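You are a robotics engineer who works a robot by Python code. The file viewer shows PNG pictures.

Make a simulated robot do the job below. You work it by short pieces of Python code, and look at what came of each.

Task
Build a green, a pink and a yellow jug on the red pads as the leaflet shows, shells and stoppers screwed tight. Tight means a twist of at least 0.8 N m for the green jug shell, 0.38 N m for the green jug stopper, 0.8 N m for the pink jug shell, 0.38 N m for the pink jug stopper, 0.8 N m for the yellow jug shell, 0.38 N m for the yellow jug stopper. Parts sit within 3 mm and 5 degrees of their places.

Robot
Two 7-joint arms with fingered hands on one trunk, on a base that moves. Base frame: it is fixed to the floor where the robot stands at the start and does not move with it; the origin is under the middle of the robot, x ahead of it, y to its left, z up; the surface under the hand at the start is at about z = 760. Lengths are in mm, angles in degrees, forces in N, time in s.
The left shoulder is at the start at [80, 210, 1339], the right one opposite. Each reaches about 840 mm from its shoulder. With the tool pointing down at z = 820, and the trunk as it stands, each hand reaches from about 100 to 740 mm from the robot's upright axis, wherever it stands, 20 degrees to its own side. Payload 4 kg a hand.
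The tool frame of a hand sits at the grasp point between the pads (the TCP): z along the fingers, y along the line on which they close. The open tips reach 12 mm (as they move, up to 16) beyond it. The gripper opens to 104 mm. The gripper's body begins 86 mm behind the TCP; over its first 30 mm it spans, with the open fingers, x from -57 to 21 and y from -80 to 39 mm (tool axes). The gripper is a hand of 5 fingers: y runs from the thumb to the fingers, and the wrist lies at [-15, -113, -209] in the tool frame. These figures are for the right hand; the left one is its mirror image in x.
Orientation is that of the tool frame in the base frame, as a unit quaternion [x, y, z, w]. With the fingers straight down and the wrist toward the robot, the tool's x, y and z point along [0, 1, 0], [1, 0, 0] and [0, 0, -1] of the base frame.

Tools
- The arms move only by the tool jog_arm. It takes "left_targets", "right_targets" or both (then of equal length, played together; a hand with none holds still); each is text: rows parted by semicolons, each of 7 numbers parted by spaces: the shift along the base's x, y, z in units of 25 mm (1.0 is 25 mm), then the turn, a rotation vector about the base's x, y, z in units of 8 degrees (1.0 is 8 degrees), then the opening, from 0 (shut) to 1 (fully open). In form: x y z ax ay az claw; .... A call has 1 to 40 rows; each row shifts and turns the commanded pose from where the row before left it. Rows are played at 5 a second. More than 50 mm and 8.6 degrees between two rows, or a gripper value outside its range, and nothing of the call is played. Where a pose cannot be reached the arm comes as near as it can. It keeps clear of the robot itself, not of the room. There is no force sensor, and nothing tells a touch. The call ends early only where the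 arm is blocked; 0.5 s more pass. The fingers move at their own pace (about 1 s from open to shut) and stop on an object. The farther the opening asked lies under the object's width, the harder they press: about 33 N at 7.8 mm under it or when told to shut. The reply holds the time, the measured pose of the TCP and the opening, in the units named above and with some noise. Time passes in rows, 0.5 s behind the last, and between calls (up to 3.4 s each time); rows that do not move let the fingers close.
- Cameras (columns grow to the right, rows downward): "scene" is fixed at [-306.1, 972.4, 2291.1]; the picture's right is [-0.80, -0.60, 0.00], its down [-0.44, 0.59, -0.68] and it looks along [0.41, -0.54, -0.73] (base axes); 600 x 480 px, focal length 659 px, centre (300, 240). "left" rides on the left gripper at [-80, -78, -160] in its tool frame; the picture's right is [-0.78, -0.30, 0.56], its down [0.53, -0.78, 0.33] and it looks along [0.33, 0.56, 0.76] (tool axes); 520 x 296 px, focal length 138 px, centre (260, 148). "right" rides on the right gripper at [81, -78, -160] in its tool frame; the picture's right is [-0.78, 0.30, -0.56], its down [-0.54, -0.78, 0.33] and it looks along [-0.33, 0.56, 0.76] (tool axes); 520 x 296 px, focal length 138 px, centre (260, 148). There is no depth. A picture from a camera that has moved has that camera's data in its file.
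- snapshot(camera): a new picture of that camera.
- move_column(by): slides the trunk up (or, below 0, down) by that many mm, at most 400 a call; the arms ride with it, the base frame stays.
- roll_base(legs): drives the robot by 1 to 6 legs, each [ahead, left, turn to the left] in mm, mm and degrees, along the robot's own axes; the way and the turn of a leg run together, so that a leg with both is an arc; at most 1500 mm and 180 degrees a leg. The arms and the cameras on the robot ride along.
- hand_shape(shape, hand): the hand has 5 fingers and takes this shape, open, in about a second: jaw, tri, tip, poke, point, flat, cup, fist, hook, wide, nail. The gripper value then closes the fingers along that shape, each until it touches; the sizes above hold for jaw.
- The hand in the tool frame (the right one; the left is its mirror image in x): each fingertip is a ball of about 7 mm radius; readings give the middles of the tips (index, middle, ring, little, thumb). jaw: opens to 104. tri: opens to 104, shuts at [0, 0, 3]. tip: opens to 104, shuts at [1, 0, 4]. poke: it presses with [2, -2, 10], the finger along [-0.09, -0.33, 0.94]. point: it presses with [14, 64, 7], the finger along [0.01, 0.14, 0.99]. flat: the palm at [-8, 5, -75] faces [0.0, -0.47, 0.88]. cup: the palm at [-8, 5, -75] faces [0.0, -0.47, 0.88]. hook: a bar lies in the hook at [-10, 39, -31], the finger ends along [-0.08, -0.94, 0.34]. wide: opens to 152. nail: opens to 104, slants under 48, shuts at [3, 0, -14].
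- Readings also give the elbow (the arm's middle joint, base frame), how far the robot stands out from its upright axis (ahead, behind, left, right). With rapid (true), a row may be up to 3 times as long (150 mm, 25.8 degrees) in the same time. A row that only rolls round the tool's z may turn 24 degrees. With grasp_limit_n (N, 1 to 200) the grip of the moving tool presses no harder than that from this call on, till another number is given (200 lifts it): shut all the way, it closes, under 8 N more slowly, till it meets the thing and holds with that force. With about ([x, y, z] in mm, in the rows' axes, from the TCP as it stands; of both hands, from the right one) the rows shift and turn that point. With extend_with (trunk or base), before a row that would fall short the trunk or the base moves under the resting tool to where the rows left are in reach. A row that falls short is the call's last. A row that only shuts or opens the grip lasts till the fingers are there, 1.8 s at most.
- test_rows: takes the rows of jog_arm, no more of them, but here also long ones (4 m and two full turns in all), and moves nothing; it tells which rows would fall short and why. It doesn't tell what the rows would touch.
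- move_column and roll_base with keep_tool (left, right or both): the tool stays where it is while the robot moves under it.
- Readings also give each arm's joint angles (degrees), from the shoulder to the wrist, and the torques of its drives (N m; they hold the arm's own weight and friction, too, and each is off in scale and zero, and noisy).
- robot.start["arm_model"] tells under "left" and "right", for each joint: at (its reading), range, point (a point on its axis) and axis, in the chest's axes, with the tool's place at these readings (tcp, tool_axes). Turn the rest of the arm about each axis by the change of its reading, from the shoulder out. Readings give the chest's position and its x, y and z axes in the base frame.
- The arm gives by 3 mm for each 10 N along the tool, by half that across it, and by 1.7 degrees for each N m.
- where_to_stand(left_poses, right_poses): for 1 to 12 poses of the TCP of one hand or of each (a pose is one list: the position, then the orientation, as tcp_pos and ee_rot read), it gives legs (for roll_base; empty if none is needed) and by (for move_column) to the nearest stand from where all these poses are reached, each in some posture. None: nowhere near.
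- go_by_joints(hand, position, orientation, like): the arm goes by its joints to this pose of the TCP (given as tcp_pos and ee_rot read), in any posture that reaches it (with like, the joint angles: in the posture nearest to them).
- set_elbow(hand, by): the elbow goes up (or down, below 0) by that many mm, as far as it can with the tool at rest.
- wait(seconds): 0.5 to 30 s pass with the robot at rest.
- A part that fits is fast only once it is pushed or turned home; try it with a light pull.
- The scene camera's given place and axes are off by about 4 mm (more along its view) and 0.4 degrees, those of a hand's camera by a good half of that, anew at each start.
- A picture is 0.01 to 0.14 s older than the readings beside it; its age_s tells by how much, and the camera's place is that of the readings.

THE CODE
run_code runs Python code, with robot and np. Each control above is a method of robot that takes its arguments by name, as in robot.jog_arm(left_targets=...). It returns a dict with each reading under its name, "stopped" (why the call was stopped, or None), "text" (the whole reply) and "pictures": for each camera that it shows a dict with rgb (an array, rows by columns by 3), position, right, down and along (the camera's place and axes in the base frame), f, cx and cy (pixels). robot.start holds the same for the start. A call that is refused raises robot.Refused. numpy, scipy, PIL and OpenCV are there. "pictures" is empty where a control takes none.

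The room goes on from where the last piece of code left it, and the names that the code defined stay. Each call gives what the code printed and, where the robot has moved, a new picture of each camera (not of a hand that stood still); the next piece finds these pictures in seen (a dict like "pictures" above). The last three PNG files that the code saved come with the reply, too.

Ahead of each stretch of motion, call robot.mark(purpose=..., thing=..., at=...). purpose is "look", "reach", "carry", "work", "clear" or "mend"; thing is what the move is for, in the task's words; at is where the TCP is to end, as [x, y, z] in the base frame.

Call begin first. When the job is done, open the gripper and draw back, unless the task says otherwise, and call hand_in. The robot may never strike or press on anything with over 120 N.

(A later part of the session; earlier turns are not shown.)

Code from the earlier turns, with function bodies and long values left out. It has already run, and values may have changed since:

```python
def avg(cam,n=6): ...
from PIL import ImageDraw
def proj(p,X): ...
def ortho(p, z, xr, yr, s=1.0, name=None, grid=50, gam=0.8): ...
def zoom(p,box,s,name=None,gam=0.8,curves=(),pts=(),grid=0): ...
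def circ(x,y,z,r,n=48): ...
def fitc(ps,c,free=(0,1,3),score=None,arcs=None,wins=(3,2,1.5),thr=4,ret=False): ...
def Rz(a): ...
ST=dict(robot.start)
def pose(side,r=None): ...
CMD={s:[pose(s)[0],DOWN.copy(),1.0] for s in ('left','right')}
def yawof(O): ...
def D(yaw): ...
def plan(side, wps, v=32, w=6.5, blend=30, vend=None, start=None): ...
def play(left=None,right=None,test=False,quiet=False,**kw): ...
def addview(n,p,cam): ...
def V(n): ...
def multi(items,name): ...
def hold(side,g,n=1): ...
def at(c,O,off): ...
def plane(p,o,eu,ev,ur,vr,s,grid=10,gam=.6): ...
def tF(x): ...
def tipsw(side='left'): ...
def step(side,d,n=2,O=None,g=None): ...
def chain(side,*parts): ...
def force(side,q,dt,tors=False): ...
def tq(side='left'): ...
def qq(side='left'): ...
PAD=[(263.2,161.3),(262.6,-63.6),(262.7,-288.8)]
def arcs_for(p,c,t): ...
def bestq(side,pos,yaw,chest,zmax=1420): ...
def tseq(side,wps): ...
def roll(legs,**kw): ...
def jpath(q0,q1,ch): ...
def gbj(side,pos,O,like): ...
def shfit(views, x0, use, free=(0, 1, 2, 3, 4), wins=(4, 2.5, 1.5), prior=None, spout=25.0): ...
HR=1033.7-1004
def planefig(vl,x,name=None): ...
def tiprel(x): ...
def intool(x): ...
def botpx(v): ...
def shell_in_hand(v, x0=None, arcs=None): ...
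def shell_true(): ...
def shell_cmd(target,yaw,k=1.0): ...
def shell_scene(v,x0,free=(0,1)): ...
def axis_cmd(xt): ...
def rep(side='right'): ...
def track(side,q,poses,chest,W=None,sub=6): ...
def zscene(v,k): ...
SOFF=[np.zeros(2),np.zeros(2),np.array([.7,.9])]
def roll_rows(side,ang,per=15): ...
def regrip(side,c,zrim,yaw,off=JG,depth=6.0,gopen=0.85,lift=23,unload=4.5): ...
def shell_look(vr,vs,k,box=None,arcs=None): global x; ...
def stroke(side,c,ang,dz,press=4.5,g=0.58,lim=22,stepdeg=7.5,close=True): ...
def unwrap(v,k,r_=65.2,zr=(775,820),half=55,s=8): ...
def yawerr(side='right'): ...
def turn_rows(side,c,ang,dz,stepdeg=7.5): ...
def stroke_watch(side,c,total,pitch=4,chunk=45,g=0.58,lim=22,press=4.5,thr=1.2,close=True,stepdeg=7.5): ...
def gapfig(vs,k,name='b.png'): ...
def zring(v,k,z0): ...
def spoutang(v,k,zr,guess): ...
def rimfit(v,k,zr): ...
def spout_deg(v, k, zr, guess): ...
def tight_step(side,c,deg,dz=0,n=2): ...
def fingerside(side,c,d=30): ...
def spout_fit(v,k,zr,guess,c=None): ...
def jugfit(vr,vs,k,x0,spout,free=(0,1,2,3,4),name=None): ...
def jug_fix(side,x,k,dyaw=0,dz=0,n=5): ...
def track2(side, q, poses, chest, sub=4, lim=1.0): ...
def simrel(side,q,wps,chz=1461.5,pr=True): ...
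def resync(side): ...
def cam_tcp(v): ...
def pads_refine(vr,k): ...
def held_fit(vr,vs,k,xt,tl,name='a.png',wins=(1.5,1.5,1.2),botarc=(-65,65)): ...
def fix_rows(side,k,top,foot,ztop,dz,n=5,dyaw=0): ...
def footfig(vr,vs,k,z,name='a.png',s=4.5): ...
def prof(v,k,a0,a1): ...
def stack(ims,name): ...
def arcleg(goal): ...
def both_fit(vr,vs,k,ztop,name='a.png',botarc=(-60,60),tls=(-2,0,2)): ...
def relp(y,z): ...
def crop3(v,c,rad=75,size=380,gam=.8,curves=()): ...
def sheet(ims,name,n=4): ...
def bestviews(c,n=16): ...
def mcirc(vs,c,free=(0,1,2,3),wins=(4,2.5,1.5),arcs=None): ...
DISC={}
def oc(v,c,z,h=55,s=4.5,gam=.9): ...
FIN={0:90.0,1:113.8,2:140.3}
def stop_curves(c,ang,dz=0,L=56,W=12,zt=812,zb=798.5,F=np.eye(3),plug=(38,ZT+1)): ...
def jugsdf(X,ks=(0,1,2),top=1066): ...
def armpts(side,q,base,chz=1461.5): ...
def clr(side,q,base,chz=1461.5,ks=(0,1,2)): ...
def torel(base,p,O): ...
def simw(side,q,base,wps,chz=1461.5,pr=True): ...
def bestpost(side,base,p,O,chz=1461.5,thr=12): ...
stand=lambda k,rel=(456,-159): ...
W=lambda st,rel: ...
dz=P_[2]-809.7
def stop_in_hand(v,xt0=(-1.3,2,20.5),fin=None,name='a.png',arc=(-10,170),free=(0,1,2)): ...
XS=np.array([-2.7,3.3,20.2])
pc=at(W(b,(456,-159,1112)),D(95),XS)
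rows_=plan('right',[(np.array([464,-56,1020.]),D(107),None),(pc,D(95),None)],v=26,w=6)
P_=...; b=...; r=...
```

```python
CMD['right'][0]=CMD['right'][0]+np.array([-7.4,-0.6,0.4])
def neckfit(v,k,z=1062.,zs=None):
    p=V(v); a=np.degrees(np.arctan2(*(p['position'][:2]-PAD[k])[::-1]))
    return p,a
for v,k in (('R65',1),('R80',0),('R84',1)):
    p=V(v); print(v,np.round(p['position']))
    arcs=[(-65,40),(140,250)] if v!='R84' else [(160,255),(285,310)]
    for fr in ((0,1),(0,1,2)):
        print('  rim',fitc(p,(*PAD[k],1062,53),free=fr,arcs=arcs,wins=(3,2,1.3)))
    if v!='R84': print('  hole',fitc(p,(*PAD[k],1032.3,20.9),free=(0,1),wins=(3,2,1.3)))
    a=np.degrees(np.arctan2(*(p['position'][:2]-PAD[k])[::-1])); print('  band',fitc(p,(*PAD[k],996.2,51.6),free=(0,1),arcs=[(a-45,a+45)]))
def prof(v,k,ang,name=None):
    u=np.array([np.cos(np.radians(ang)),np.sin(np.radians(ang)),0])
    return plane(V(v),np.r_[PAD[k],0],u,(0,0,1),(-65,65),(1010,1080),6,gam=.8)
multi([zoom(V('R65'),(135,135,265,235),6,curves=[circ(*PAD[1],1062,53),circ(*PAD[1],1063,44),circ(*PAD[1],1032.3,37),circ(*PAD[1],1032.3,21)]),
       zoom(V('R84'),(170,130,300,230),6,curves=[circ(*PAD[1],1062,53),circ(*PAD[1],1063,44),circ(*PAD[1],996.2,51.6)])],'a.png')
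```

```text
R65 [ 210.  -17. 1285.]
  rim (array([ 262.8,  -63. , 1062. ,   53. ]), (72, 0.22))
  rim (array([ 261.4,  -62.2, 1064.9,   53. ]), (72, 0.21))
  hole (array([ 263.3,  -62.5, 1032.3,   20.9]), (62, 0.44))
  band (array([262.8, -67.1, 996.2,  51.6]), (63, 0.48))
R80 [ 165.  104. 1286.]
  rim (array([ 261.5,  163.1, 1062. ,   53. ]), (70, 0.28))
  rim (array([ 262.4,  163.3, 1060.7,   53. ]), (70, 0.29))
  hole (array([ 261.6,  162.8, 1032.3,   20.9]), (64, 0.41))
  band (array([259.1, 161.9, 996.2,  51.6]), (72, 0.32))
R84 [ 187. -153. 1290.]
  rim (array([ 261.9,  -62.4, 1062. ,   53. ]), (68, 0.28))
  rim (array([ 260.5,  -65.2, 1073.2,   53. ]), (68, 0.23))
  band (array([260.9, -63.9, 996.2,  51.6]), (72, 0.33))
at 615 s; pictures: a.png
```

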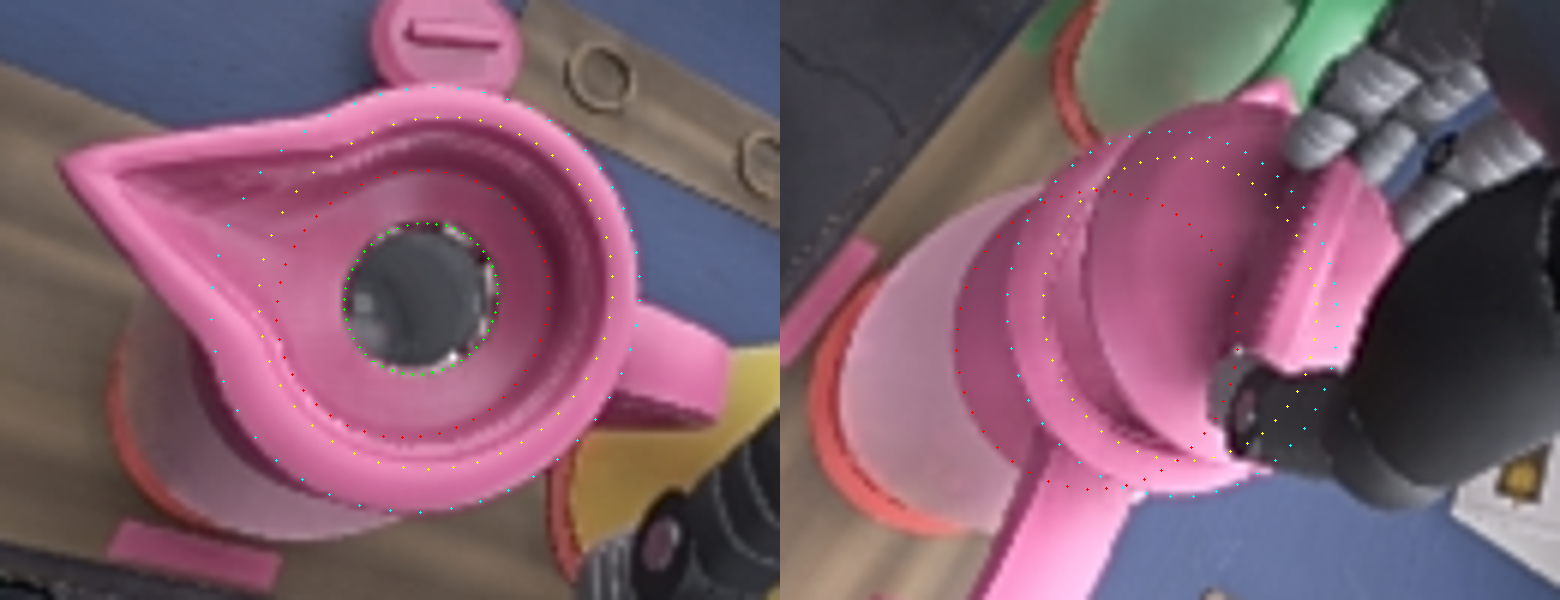

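```python
NK={1:np.array([262.3,-62.7])}
pc=at((*NK[1],1100),D(95),XS)
r=play(None,plan('right',[(pc,D(95),None,8),(pc+[0,0,-20],None,None,9)])); t0=tq('right'); e0=pose('right')[0]-CMD['right'][0]
def down_until(side,stepz=3,nmax=8,fz=3.0,ez=2.2):
    for i in range(nmax):
        r=play(**{side:step(side,(0,0,-stepz),1)},quiet=True); P_,O_=pose(side); e=P_-CMD[side][0]
        F=force(side,qq(side),tq(side)-t0,True)[0]
        print('z %.1f'%P_[2],'err',np.round(e,1),'F',np.round(F,1),ST[side+'_fingertips'])
        if F[2]>fz or e[2]-e0[2]>ez: break
down_until('right',stepz=4,nmax=6)
addview('R85',avg('right',6),'right'); addview('S81',avg('scene',8),'scene')
x,xt=stop_in_hand('R85',xt0=XS,arc=(25,165),free=(0,1),fin=-5)
```

```text
t 616.8 stopped: None
right tcp [ 262.4  -66.  1099.6] yaw 95.3 err [ 2.5  0.2 -0.6] rot err [0.1 0.2 0.3] grip 47.8 
   q [12.5, 18.6, -3.0, 95.1, 37.3, -100.0, -63.5] elbow [39.4, -277.2, 1171.2] 
   tq [0.28, 7.51, -0.4, 4.41, 0.79, 0.52, 0.15]
chest [-208.5, -152.3, 1461.0] base [-207.5, -156.4, 29.9]
z 1096.4 err [3.6 0.7 0.2] F [-0.7 -0.4  0.6 -0. ] [[5.6, 29.4, 4.4], [-11.3, 36.2, 4.4], [-26.9, 25.9, 0.4], [-42.0, 28.1, -11.6], [-1.5, -30.9, 3.1]]
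z 1092.6 err [2.4 0.2 0.4] F [-1.6  0.4  2.2 -0. ] [[5.6, 29.4, 4.4], [-11.3, 36.2, 4.4], [-26.9, 25.9, 0.4], [-42.0, 28.1, -11.6], [-1.5, -30.9, 3.1]]
z 1090.3 err [0.3 0.6 2.1] F [-2.4  0.9  7.5 -0. ] [[5.6, 29.4, 4.4], [-9.9, 35.3, 4.1], [-26.9, 25.9, 0.4], [-42.0, 28.1, -11.6], [0.7, -31.9, 3.1]]
R85 [ 262.   -62.  1070.1    0.     0. ] (26, 0.46) in tool [-2.2  3.3 20.2]
at 619 s; pictures: scene, right, a.png
```

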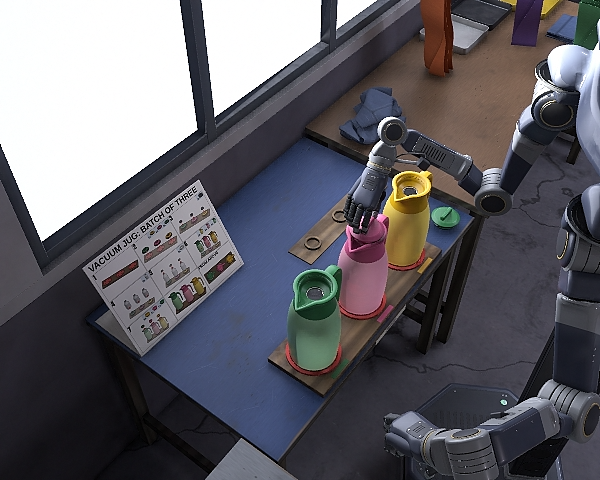

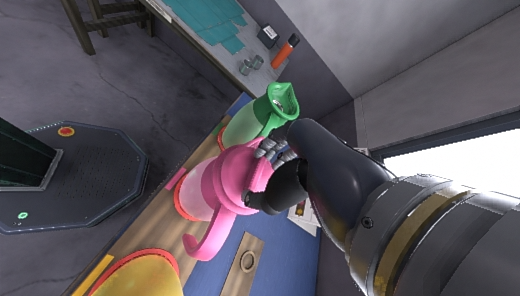

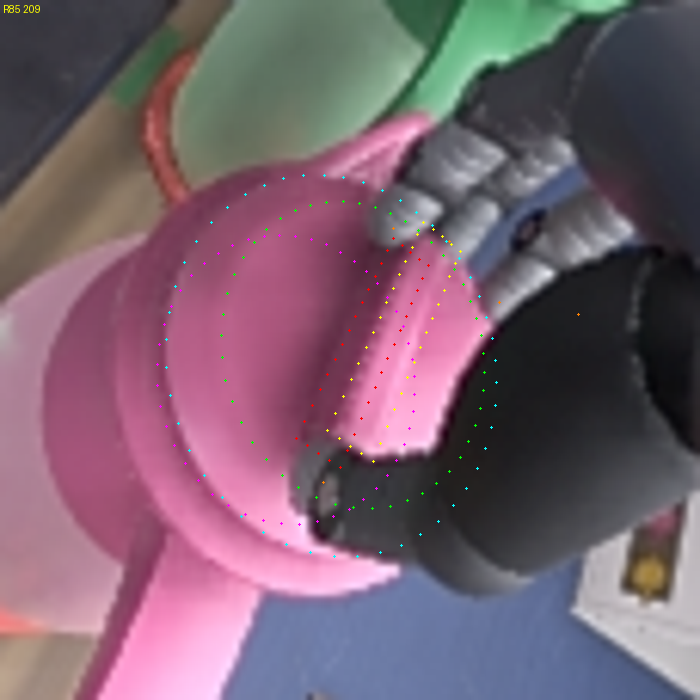

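```python
robot.mark(purpose='work',thing='pink jug stopper',at=[263,-62,1082])
r=stroke('right',NK[1],-145,-1.6,close=False,lim=16)
print(r['stopped'],'out of reach' in r['text'])
addview('R86',avg('right',6),'right'); addview('S82',avg('scene',8),'scene')
x,xt=stop_in_hand('R86',xt0=XS,arc=(25,165),free=(0,1),fin=-5)
def fin_fig(v,k,z,ang,c=None,s=5.5,h=62):
    p=V(v); c=np.array(NK[k] if c is None else c,float)
    im=ortho(p,z,(c[0]-h,c[0]+h),(c[1]-h,c[1]+h),s,grid=10,gam=.85); d=ImageDraw.Draw(im,'RGBA')
    u=np.array([np.cos(np.radians(ang)),np.sin(np.radians(ang))]); w=np.array([-u[1],u[0]])
    P=[28*u+6*w,28*u-6*w,-28*u-6*w,-28*u+6*w,28*u+6*w]
    d.line([((h-a[1])*s,(h-a[0])*s) for a in P],fill=(0,255,255,200)); return im
multi([fin_fig('R86',1,x[2]+21.5,-55),fin_fig('S82',1,x[2]+21.5,-55,NK[1]+SOFF[1])],'b.png')
```

```text
t 623.3 stopped: None
right tcp [ 265.6  -58.3 1089.6] yaw -49.7 err [3.4 0.1 3. ] rot err [-0.5 -0.4  0.3] grip 48.7 
   q [-21.2, 24.3, -6.2, 85.1, -37.6, -115.8, 91.6] elbow [29.3, -216.6, 1179.5] 
   tq [-0.15, 6.57, -0.64, 1.78, 0.47, 0.61, 0.29]
chest [-210.3, -153.0, 1461.1] base [-207.5, -156.4, 29.9]
F,Tz [-1.7  1.6  5.5  0.1] yaw err 0.35 tips [[5.3, 30.4, 4.1], [-11.1, 35.6, 3.2], [-26.9, 25.9, 0.4], [-42.0, 28.1, -11.6], [0.7, -31.9, 3.1]] ["right joints allow a turn about the tool's z of: [0.0, -300.0]"]
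None False
R86 [ 264.8  -62.  1069.4    0.     0. ] (27, 0.4) in tool [-3.   2.1 20.2]
at 623 s; pictures: scene, right, a.png, b.png
```

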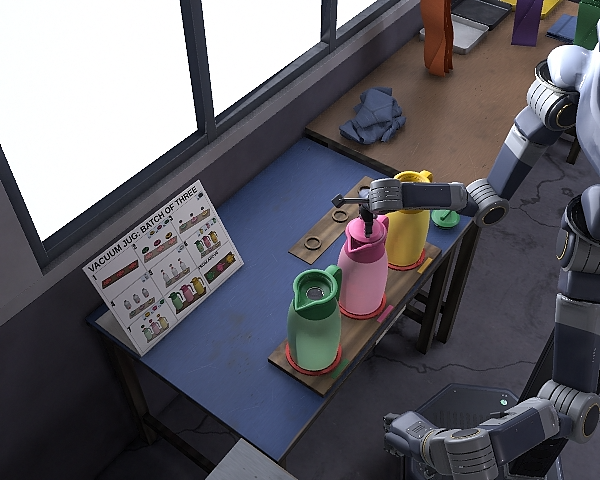

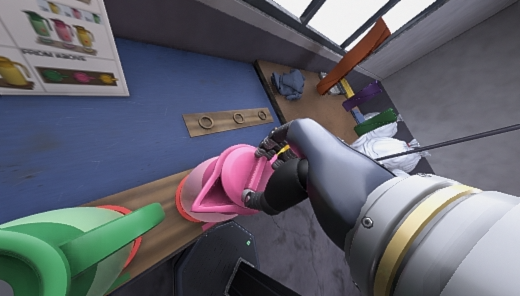

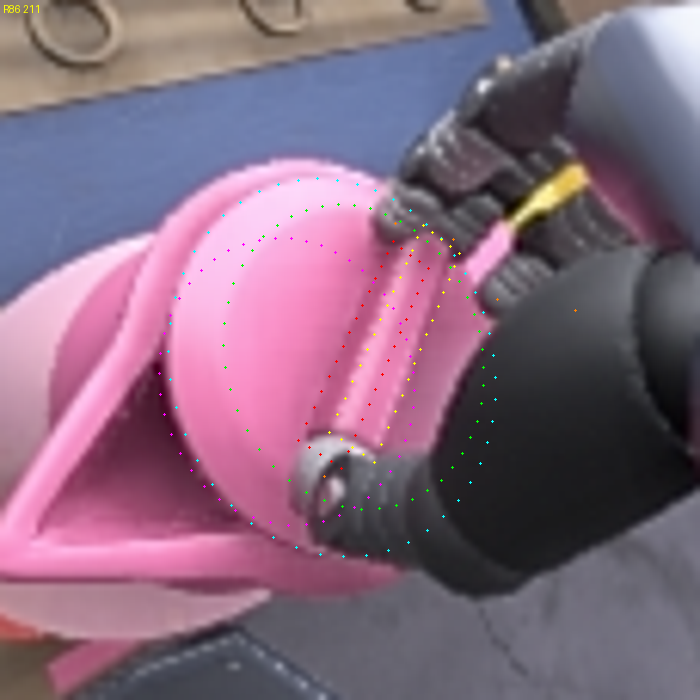

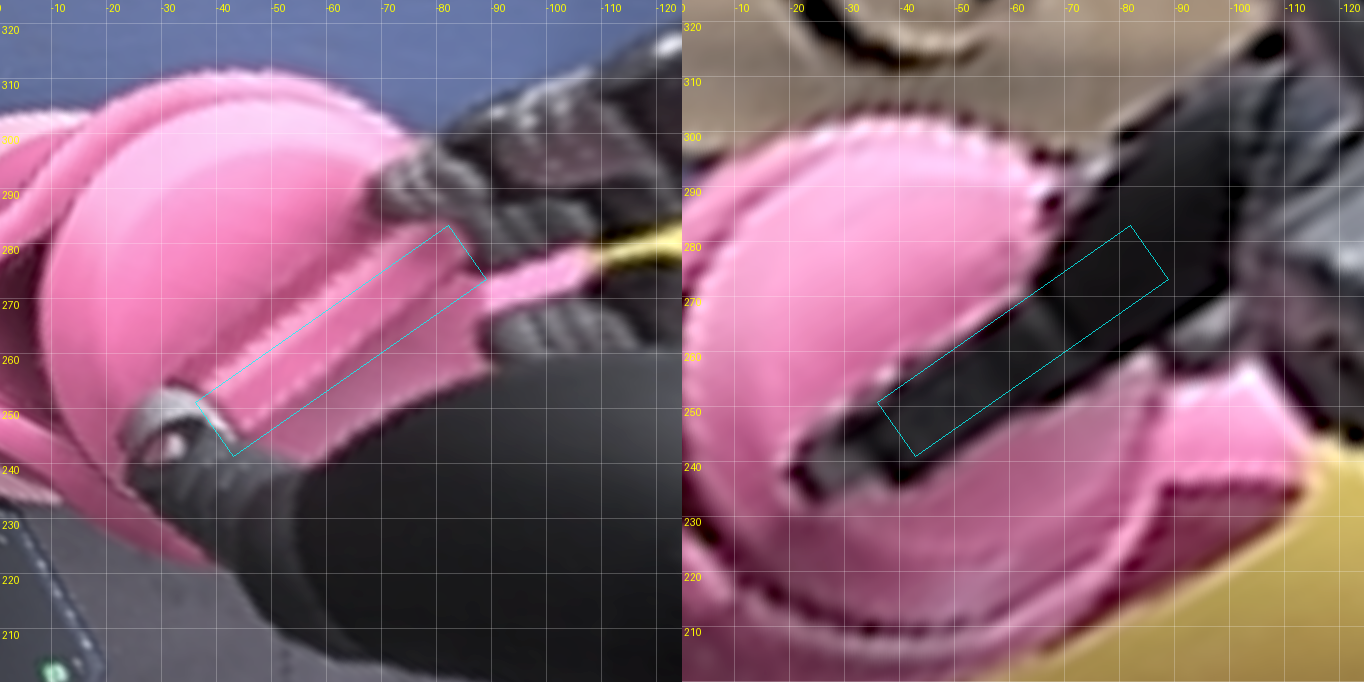

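```python
CMD['right'][0]=CMD['right'][0]+np.array([1.5,0.2,0])
FOFF=(-11,-0.5,0)
def fin_regrip(c,zdisc,yaw,off=FOFF,gopen=0.5,gpre=0.3,per=15):
    side='right'; p,O,g=CMD[side]; y0=yawof(O); dy=(yaw-y0+90)%360-90
    tgt=at((*c,zdisc+19.5),D(yaw),off); up=tgt[2]+2.5
    # mid point: the TCP stands between its two places while the hand rolls
    return chain(side,lambda:step(side,(0,0,up-p[2]),1,O=D(y0)),lambda:hold(side,gopen,1),
        lambda:step(side,np.r_[(tgt-CMD[side][0])[:2]*.5,0],1),
        lambda:roll_rows(side,dy,per),lambda:step(side,tgt-CMD[side][0],2))
rows_=fin_regrip(NK[1],1069.3,39,gopen=0.52)
r=play(None,rows_); t0=tq('right'); print(ST['right_fingertips'])
addview('R87',avg('right',6),'right'); addview('S83',avg('scene',8),'scene')
c,info=mcirc(['R87'],(*NK[1],1069.3,45.6),free=(0,1),wins=(2.5,1.5)); print(c,info)
multi([fin_fig('R87',1,1069.3+21.5,-51),fin_fig('S83',1,1069.3+21.5,-51,NK[1]+SOFF[1]),crop3('R87',c[:3],size=680,curves=stop_curves(c,-51,c[2]-790))],'b.png')
```

```text
t 626.8 stopped: None
right tcp [ 257.1  -53.2 1087.4] yaw 39.1 err [ 1.3  0.6 -1.4] rot err [ 0.2 -0.2  0.1] grip 78.4 
   q [-8.5, 3.0, 2.0, 110.1, 1.4, -75.7, -2.3] elbow [-38.2, -297.1, 1158.7] 
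   tq [-0.09, 5.17, -0.87, 4.73, -0.04, 0.98, 0.22]
chest [-207.9, -152.5, 1461.2] base [-207.5, -156.3, 29.9]
[[6.0, 46.1, 3.6], [-11.7, 46.6, 4.0], [-26.9, 46.8, -0.2], [-42.7, 48.0, -14.4], [0.2, -46.9, 3.2]]
[ 262.6  -61.8 1069.3   45.6] (39, 1.18)
at 627 s; pictures: scene, right
```

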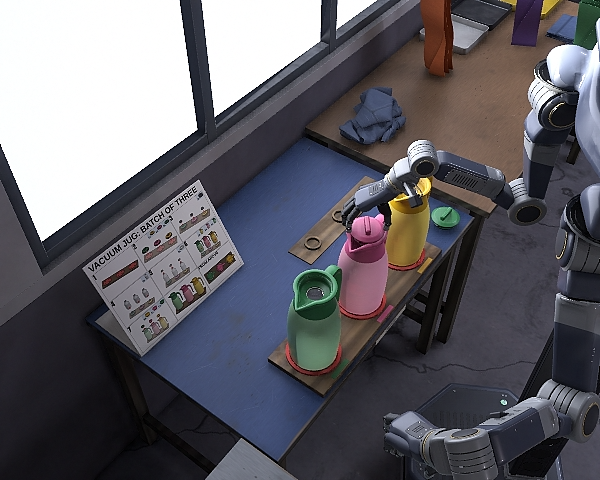

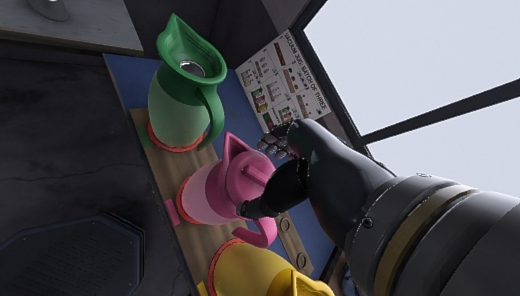

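```python
sheet([fin_fig('R87',1,1069.3+21.5,-51),fin_fig('S83',1,1069.3+21.5,-51,NK[1]+SOFF[1]),crop3('R87',c[:3],size=680,curves=stop_curves(c,-51,c[2]-790)),
  crop3('S83',c[:3]+np.r_[SOFF[1],0],size=680,curves=stop_curves(c[:2]+SOFF[1],-51,c[2]-790))],'c.png',2)
print(np.round(tipsw('right'),1))
```

```text
[[ 289.1  -19.5 1084. ]
 [ 300.7  -32.9 1083.6]
 [ 310.4  -44.6 1087.8]
 [ 321.2  -56.1 1102. ]
 [ 220.6  -82.6 1084. ]]
at 627 s; pictures: c.png
```

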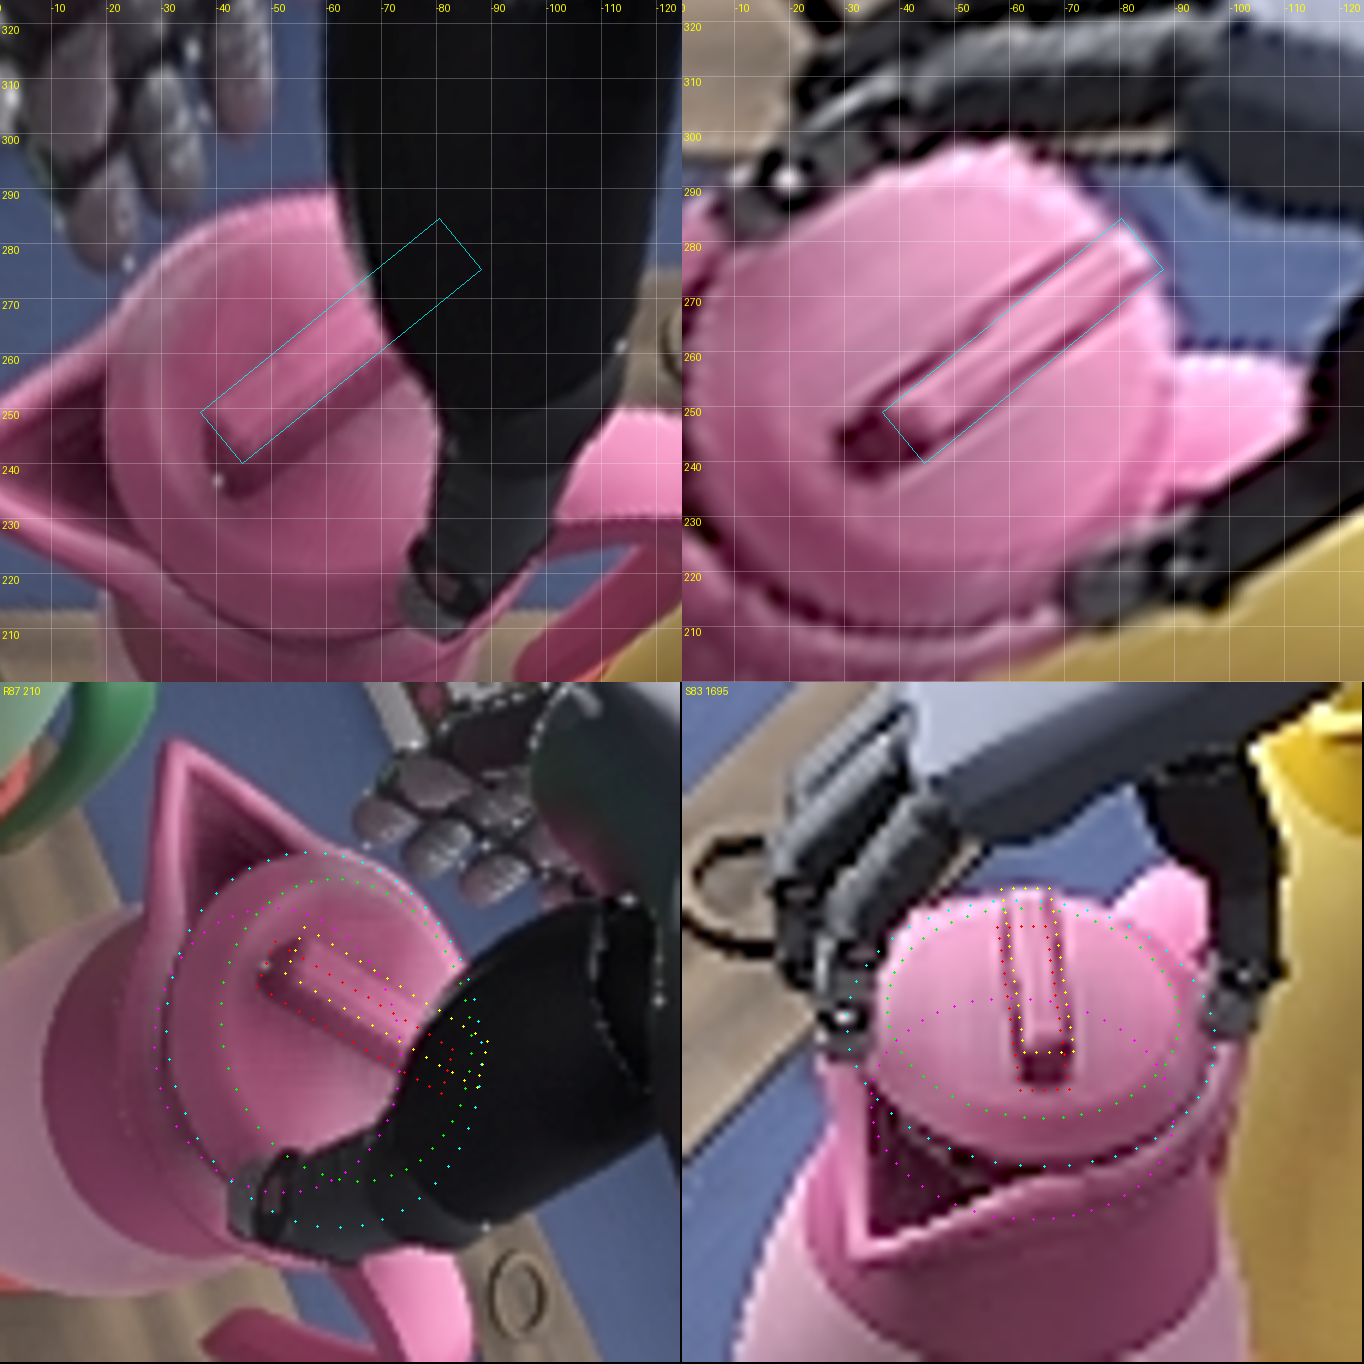

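```python
rows_=chain('right',lambda:step('right',(0,0,1.2),1,g=0.3),lambda:hold('right',0.0,1))
r=play(None,rows_,grasp_limit_n=22); print(ST['right_fingertips'])
r=play(None,step('right',(0,0,-2.5),1),quiet=True)
r=stroke('right',NK[1],-89,-1.0,close=False,lim=22)
print(r['stopped'],'out of reach' in r['text'])
addview('R88',avg('right',6),'right'); addview('S84',avg('scene',8),'scene')
def look_stop(vr,vs,k,z,ang,name='c.png'):
    c=np.r_[NK[k],z]
    sheet([fin_fig(vr,k,z+21.5,ang),fin_fig(vs,k,z+21.5,ang,NK[k]+SOFF[k]),crop3(vr,c,size=680,curves=stop_curves(c,ang,z-790)),
      crop3(vs,c+np.r_[SOFF[k],0],size=680,curves=stop_curves(c[:2]+SOFF[k],ang,z-790))],name,2)
look_stop('R88','S84',1,1068.3,40)
```

```text
t 628.9 stopped: None
right tcp [ 257.2  -52.6 1088.9] yaw 39.1 err [ 1.4  1.2 -1.1] rot err [ 0.2 -0.2  0.1] grip 22.6 
   q [-8.5, 3.2, 2.0, 110.2, 1.3, -76.0, -2.2] elbow [-38.4, -299.6, 1159.9] 
   tq [0.03, 5.13, -0.86, 4.52, 0.05, 0.94, 0.18]
chest [-207.7, -152.5, 1461.1] base [-207.5, -156.3, 29.9]
[[5.6, 14.4, 4.6], [-10.7, 17.4, 3.1], [-26.5, 16.3, 1.5], [-43.9, 18.9, -11.8], [-0.3, -22.3, 3.5]]
t 632.7 stopped: None
right tcp [ 273.7  -55.4 1088.2] yaw -49.7 err [2.7 0.6 1.7] rot err [ 0.1 -0.8  0.3] grip 3.1 
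   q [-24.4, 24.8, -0.8, 84.2, -39.7, -113.6, 90.3] elbow [26.3, -211.4, 1179.4] 
   tq [-1.15, 7.03, -0.8, 2.08, 0.64, -0.36, 0.11]
chest [-207.7, -152.8, 1461.2] base [-207.5, -156.4, 29.9]
F,Tz [ 4.6 -2.2  1.7  0.1] yaw err 0.35 tips [[2.0, 8.4, 4.3], [-12.3, 8.6, 4.3], [-27.9, 7.5, -0.6], [-43.7, 3.7, -11.7], [-2.3, -15.1, 2.6]] ["right joints allow a turn about the tool's z of: [110.0, -290.0]"]
None False
at 633 s; pictures: scene, right, c.png
```

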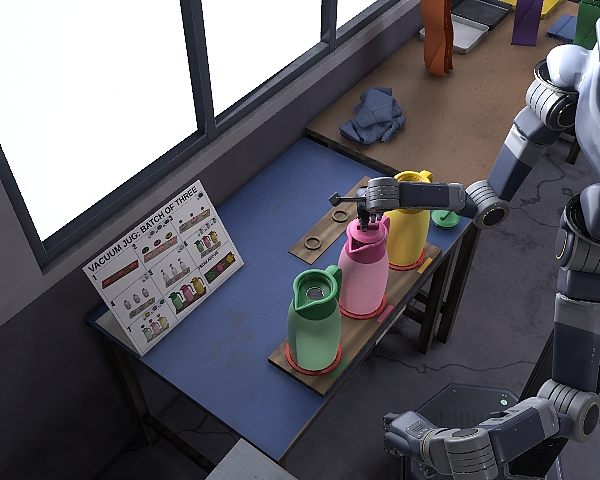

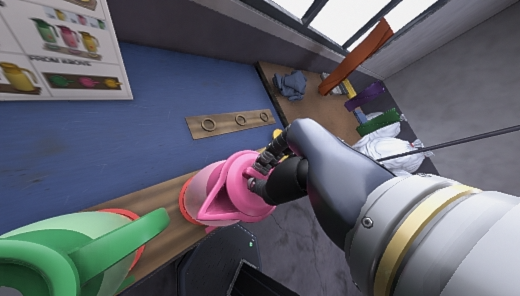

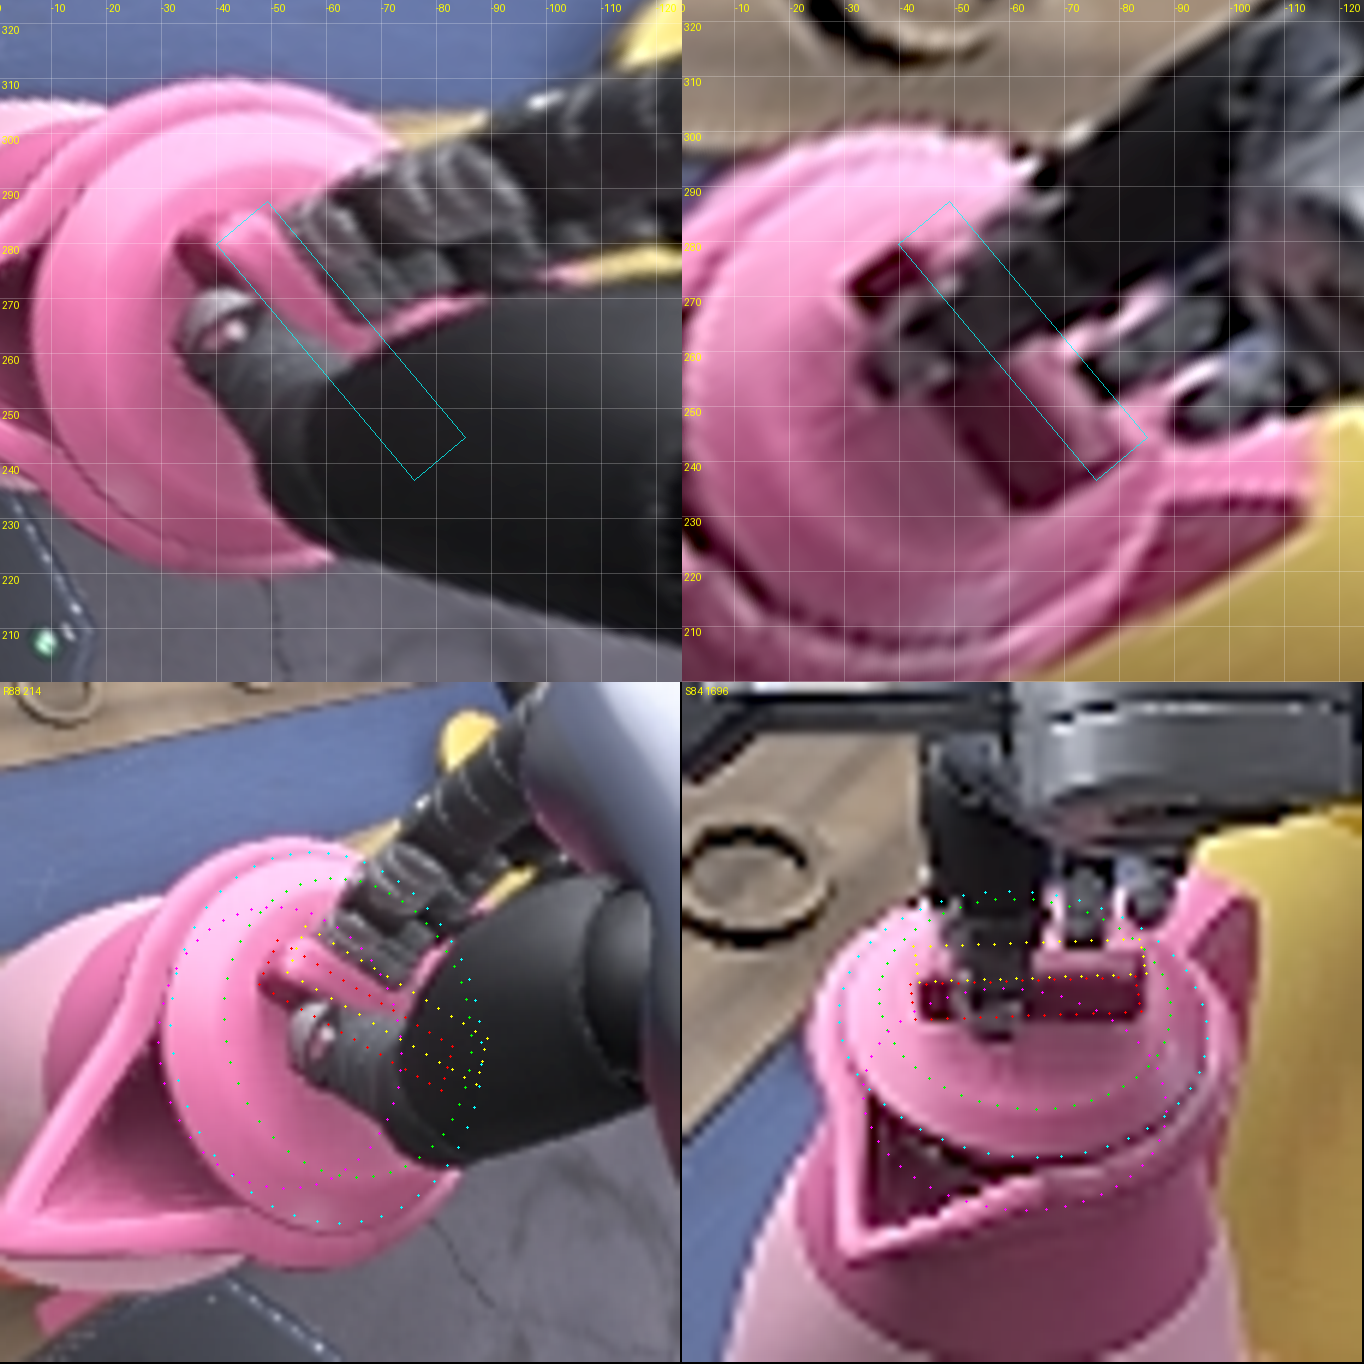

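```python
NK[1]=np.array([262.2,-62.3])
def fin_regrip(c,zdisc,yaw,off=FOFF,gopen=0.5,per=15,gend=0.14):
    side='right'; p,O,g=CMD[side]; y0=yawof(O); dy=(yaw-y0+90)%360-90
    tgt=at((*c,zdisc+20.0),D(yaw),off); up=tgt[2]+2.0
    def swing():
        p,O,g=CMD[side]; n=int(np.ceil(abs(dy)/per))+1
        s=np.r_[0.5,np.ones(n-2),0.5]; s=np.cumsum(s)/s.sum(); out=[]
        for t in s:
            rem=abs(dy)*(1-t); gg=float(np.interp(rem,[0,7,22,37,52,67],[gend,0.2,0.3,0.39,0.46,gopen]))
            out.append([p+(tgt-p)*t,Rz(dy*t)@O,gg])
        return out
    return chain(side,lambda:step(side,(0,0,up-p[2]),1,O=D(y0)),lambda:hold(side,gopen,1),swing)
rows_=fin_regrip(NK[1],1068.3,128)
try:
    r=play(None,rows_); t0=tq('right'); print(ST['right_fingertips'])
    r=stroke('right',NK[1],-179,-2.0,g=0.0,lim=22,press=2.5)
    print(r['stopped'],'out of reach' in r['text'])
    addview('R89',avg('right',6),'right'); addview('S85',avg('scene',8),'scene')
    look_stop('R89','S85',1,1066.3,38)
except robot.Refused as e: print('refused',e)
```

```text
t 637.3 stopped: None
right tcp [ 253.3  -68.1 1086.5] yaw 128.3 err [ 0.1  0.6 -1.8] rot err [0.1 0.1 0.3] grip 46.0 
   q [7.9, 27.1, 0.9, 81.0, 38.9, -114.5, -92.2] elbow [74.7, -251.5, 1182.2] 
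   tq [0.5, 8.49, -0.1, 3.73, 0.4, 0.15, 0.19]
chest [-208.5, -152.8, 1460.9] base [-207.5, -156.4, 29.9]
[[6.1, 29.3, 3.7], [-10.9, 33.7, 3.9], [-26.7, 28.7, -0.1], [-43.0, 30.1, -12.3], [1.1, -25.2, 1.9]]
t 643.4 stopped: None
right tcp [ 270.4  -52.7 1086.5] yaw -48.4 err [-0.7  3.1  2.7] rot err [-0.1 -0.8  2.6] grip 17.3 
   q [-23.5, 24.4, -2.6, 84.3, -38.7, -113.2, 90.4] elbow [27.1, -212.6, 1182.2] 
   tq [2.31, 4.6, 0.83, 1.97, -0.49, -0.86, 1.12]
chest [-209.8, -151.8, 1461.2] base [-207.5, -156.3, 29.9]
F,Tz [0.3 3.8 5.2 1.2] yaw err 2.58 tips [[6.1, 2.5, -1.1], [-10.4, 20.0, 2.9], [-23.2, 34.5, 0.9], [-43.9, 14.7, -11.9], [-13.0, -11.9, -0.7]] ["right joints allow a turn about the tool's z of: [110.0, -290.0]"]
None False
at 643 s; pictures: scene, right, c.png
```

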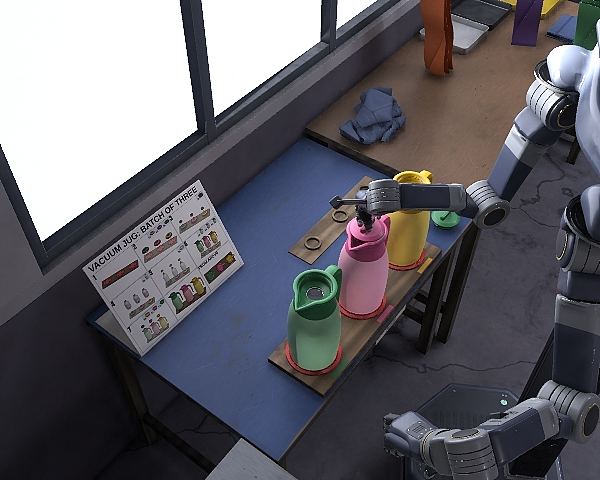

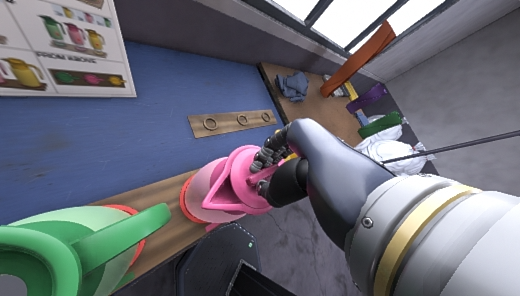

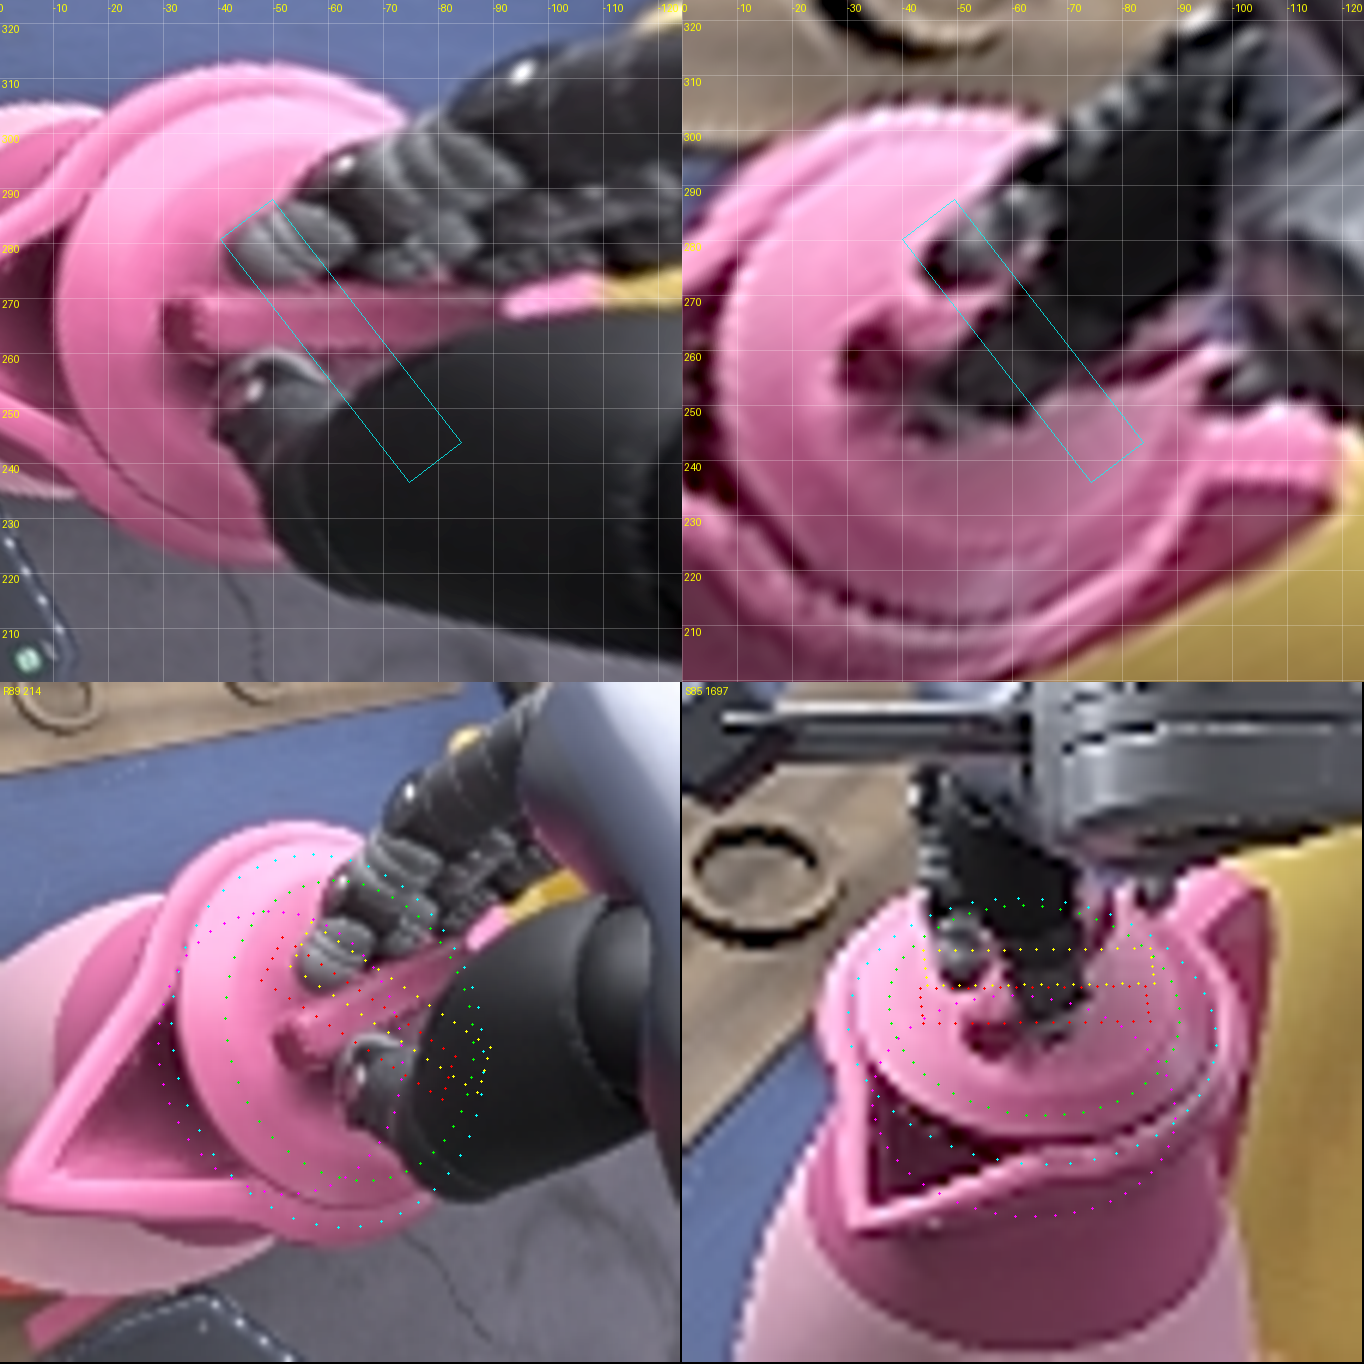

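```python
print(zring('S85',1,790),zring('S84',1,790))
x=jugfit('R89','S85',1,np.r_[PAD[1],1062-HR,0,0],92,name='b.png')
x=jugfit('R88','S84',1,np.r_[PAD[1],1062-HR,0,0],92)
ims=[]
for v in ('S84','S85'):
    p=V(v); u=proj(p,np.r_[PAD[1],900]).astype(int); ims.append(zoom(p,(u[0]-50,u[1]-70,u[0]+50,u[1]+55),7))
multi(ims,'a.png')
```

```text
794.2 787.2
R89 S85 top [   1.9   -0.4 1064.7] foot [ -0.5  -1.1 792.3] tilt [-0.1  0.5] (75, 0.8)
R88 S84 top [  -1.7    4.8 1064.3] foot [  0.1  -1.2 791.9] tilt [-1.3 -0.4] (74, 0.76)
at 643 s; pictures: b.png, a.png
```

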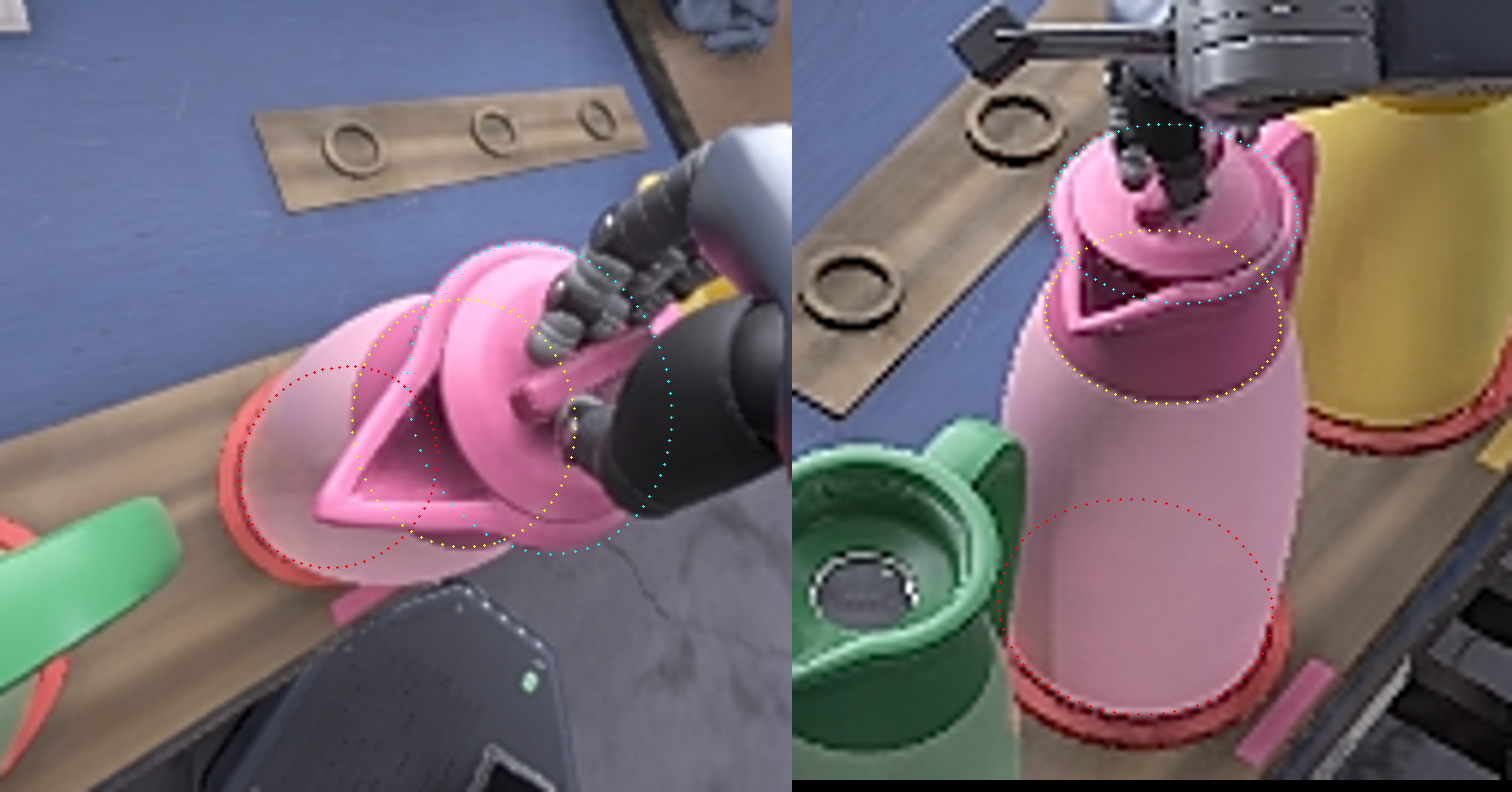

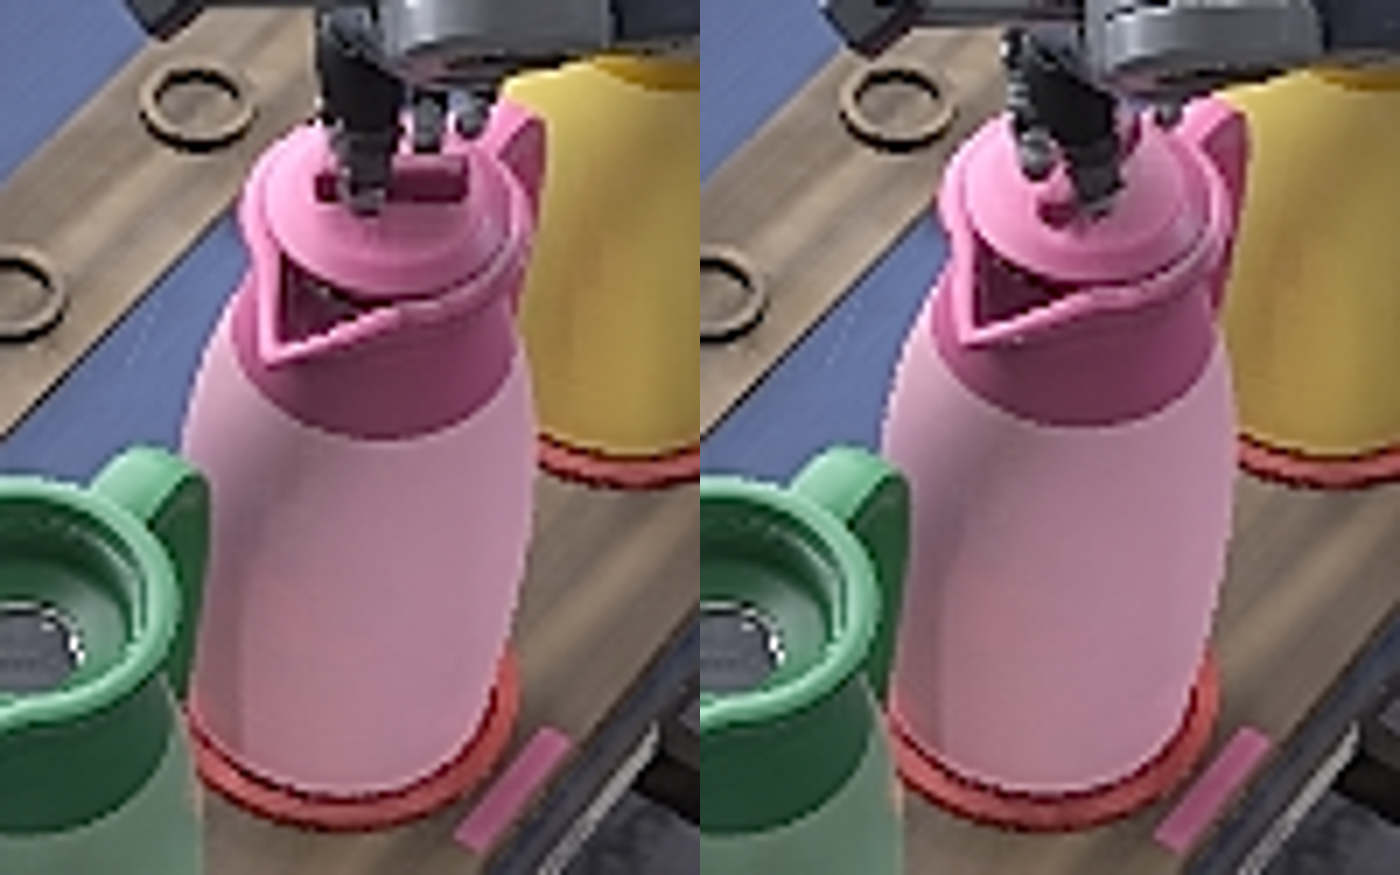

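```python
r=play(None,turn_rows('right',NK[1],40,0,7.5),quiet=True)
P_,O_=pose('right'); print('yaw %.1f err %.2f'%(yawof(O_),yawerr('right')),np.round(P_-CMD['right'][0],1),ST['right_joint torques'],ST['right_grip_width']); rep('right')
addview('R90',avg('right',6),'right'); addview('S86',avg('scene',8),'scene')
print(zring('S86',1,790)); look_stop('R90','S86',1,1066.5,90)
```

```text
yaw -10.7 err 0.29 [ 0.1 -0.   1.8] [0.85, 4.07, -0.19, 1.95, 0.01, 0.49, 0.29] 16.9
F,Tz [-3.6  1.8  7.   0.1] yaw err 0.29 tips [[6.8, 11.9, 2.0], [-11.1, 16.9, 3.1], [-27.7, 21.3, -0.1], [-43.9, 14.7, -11.9], [0.9, -10.4, 1.4]] ["right joints allow a turn about the tool's z of: [150.0, -260.0]"]
791.2
at 645 s; pictures: scene, right, c.png
```

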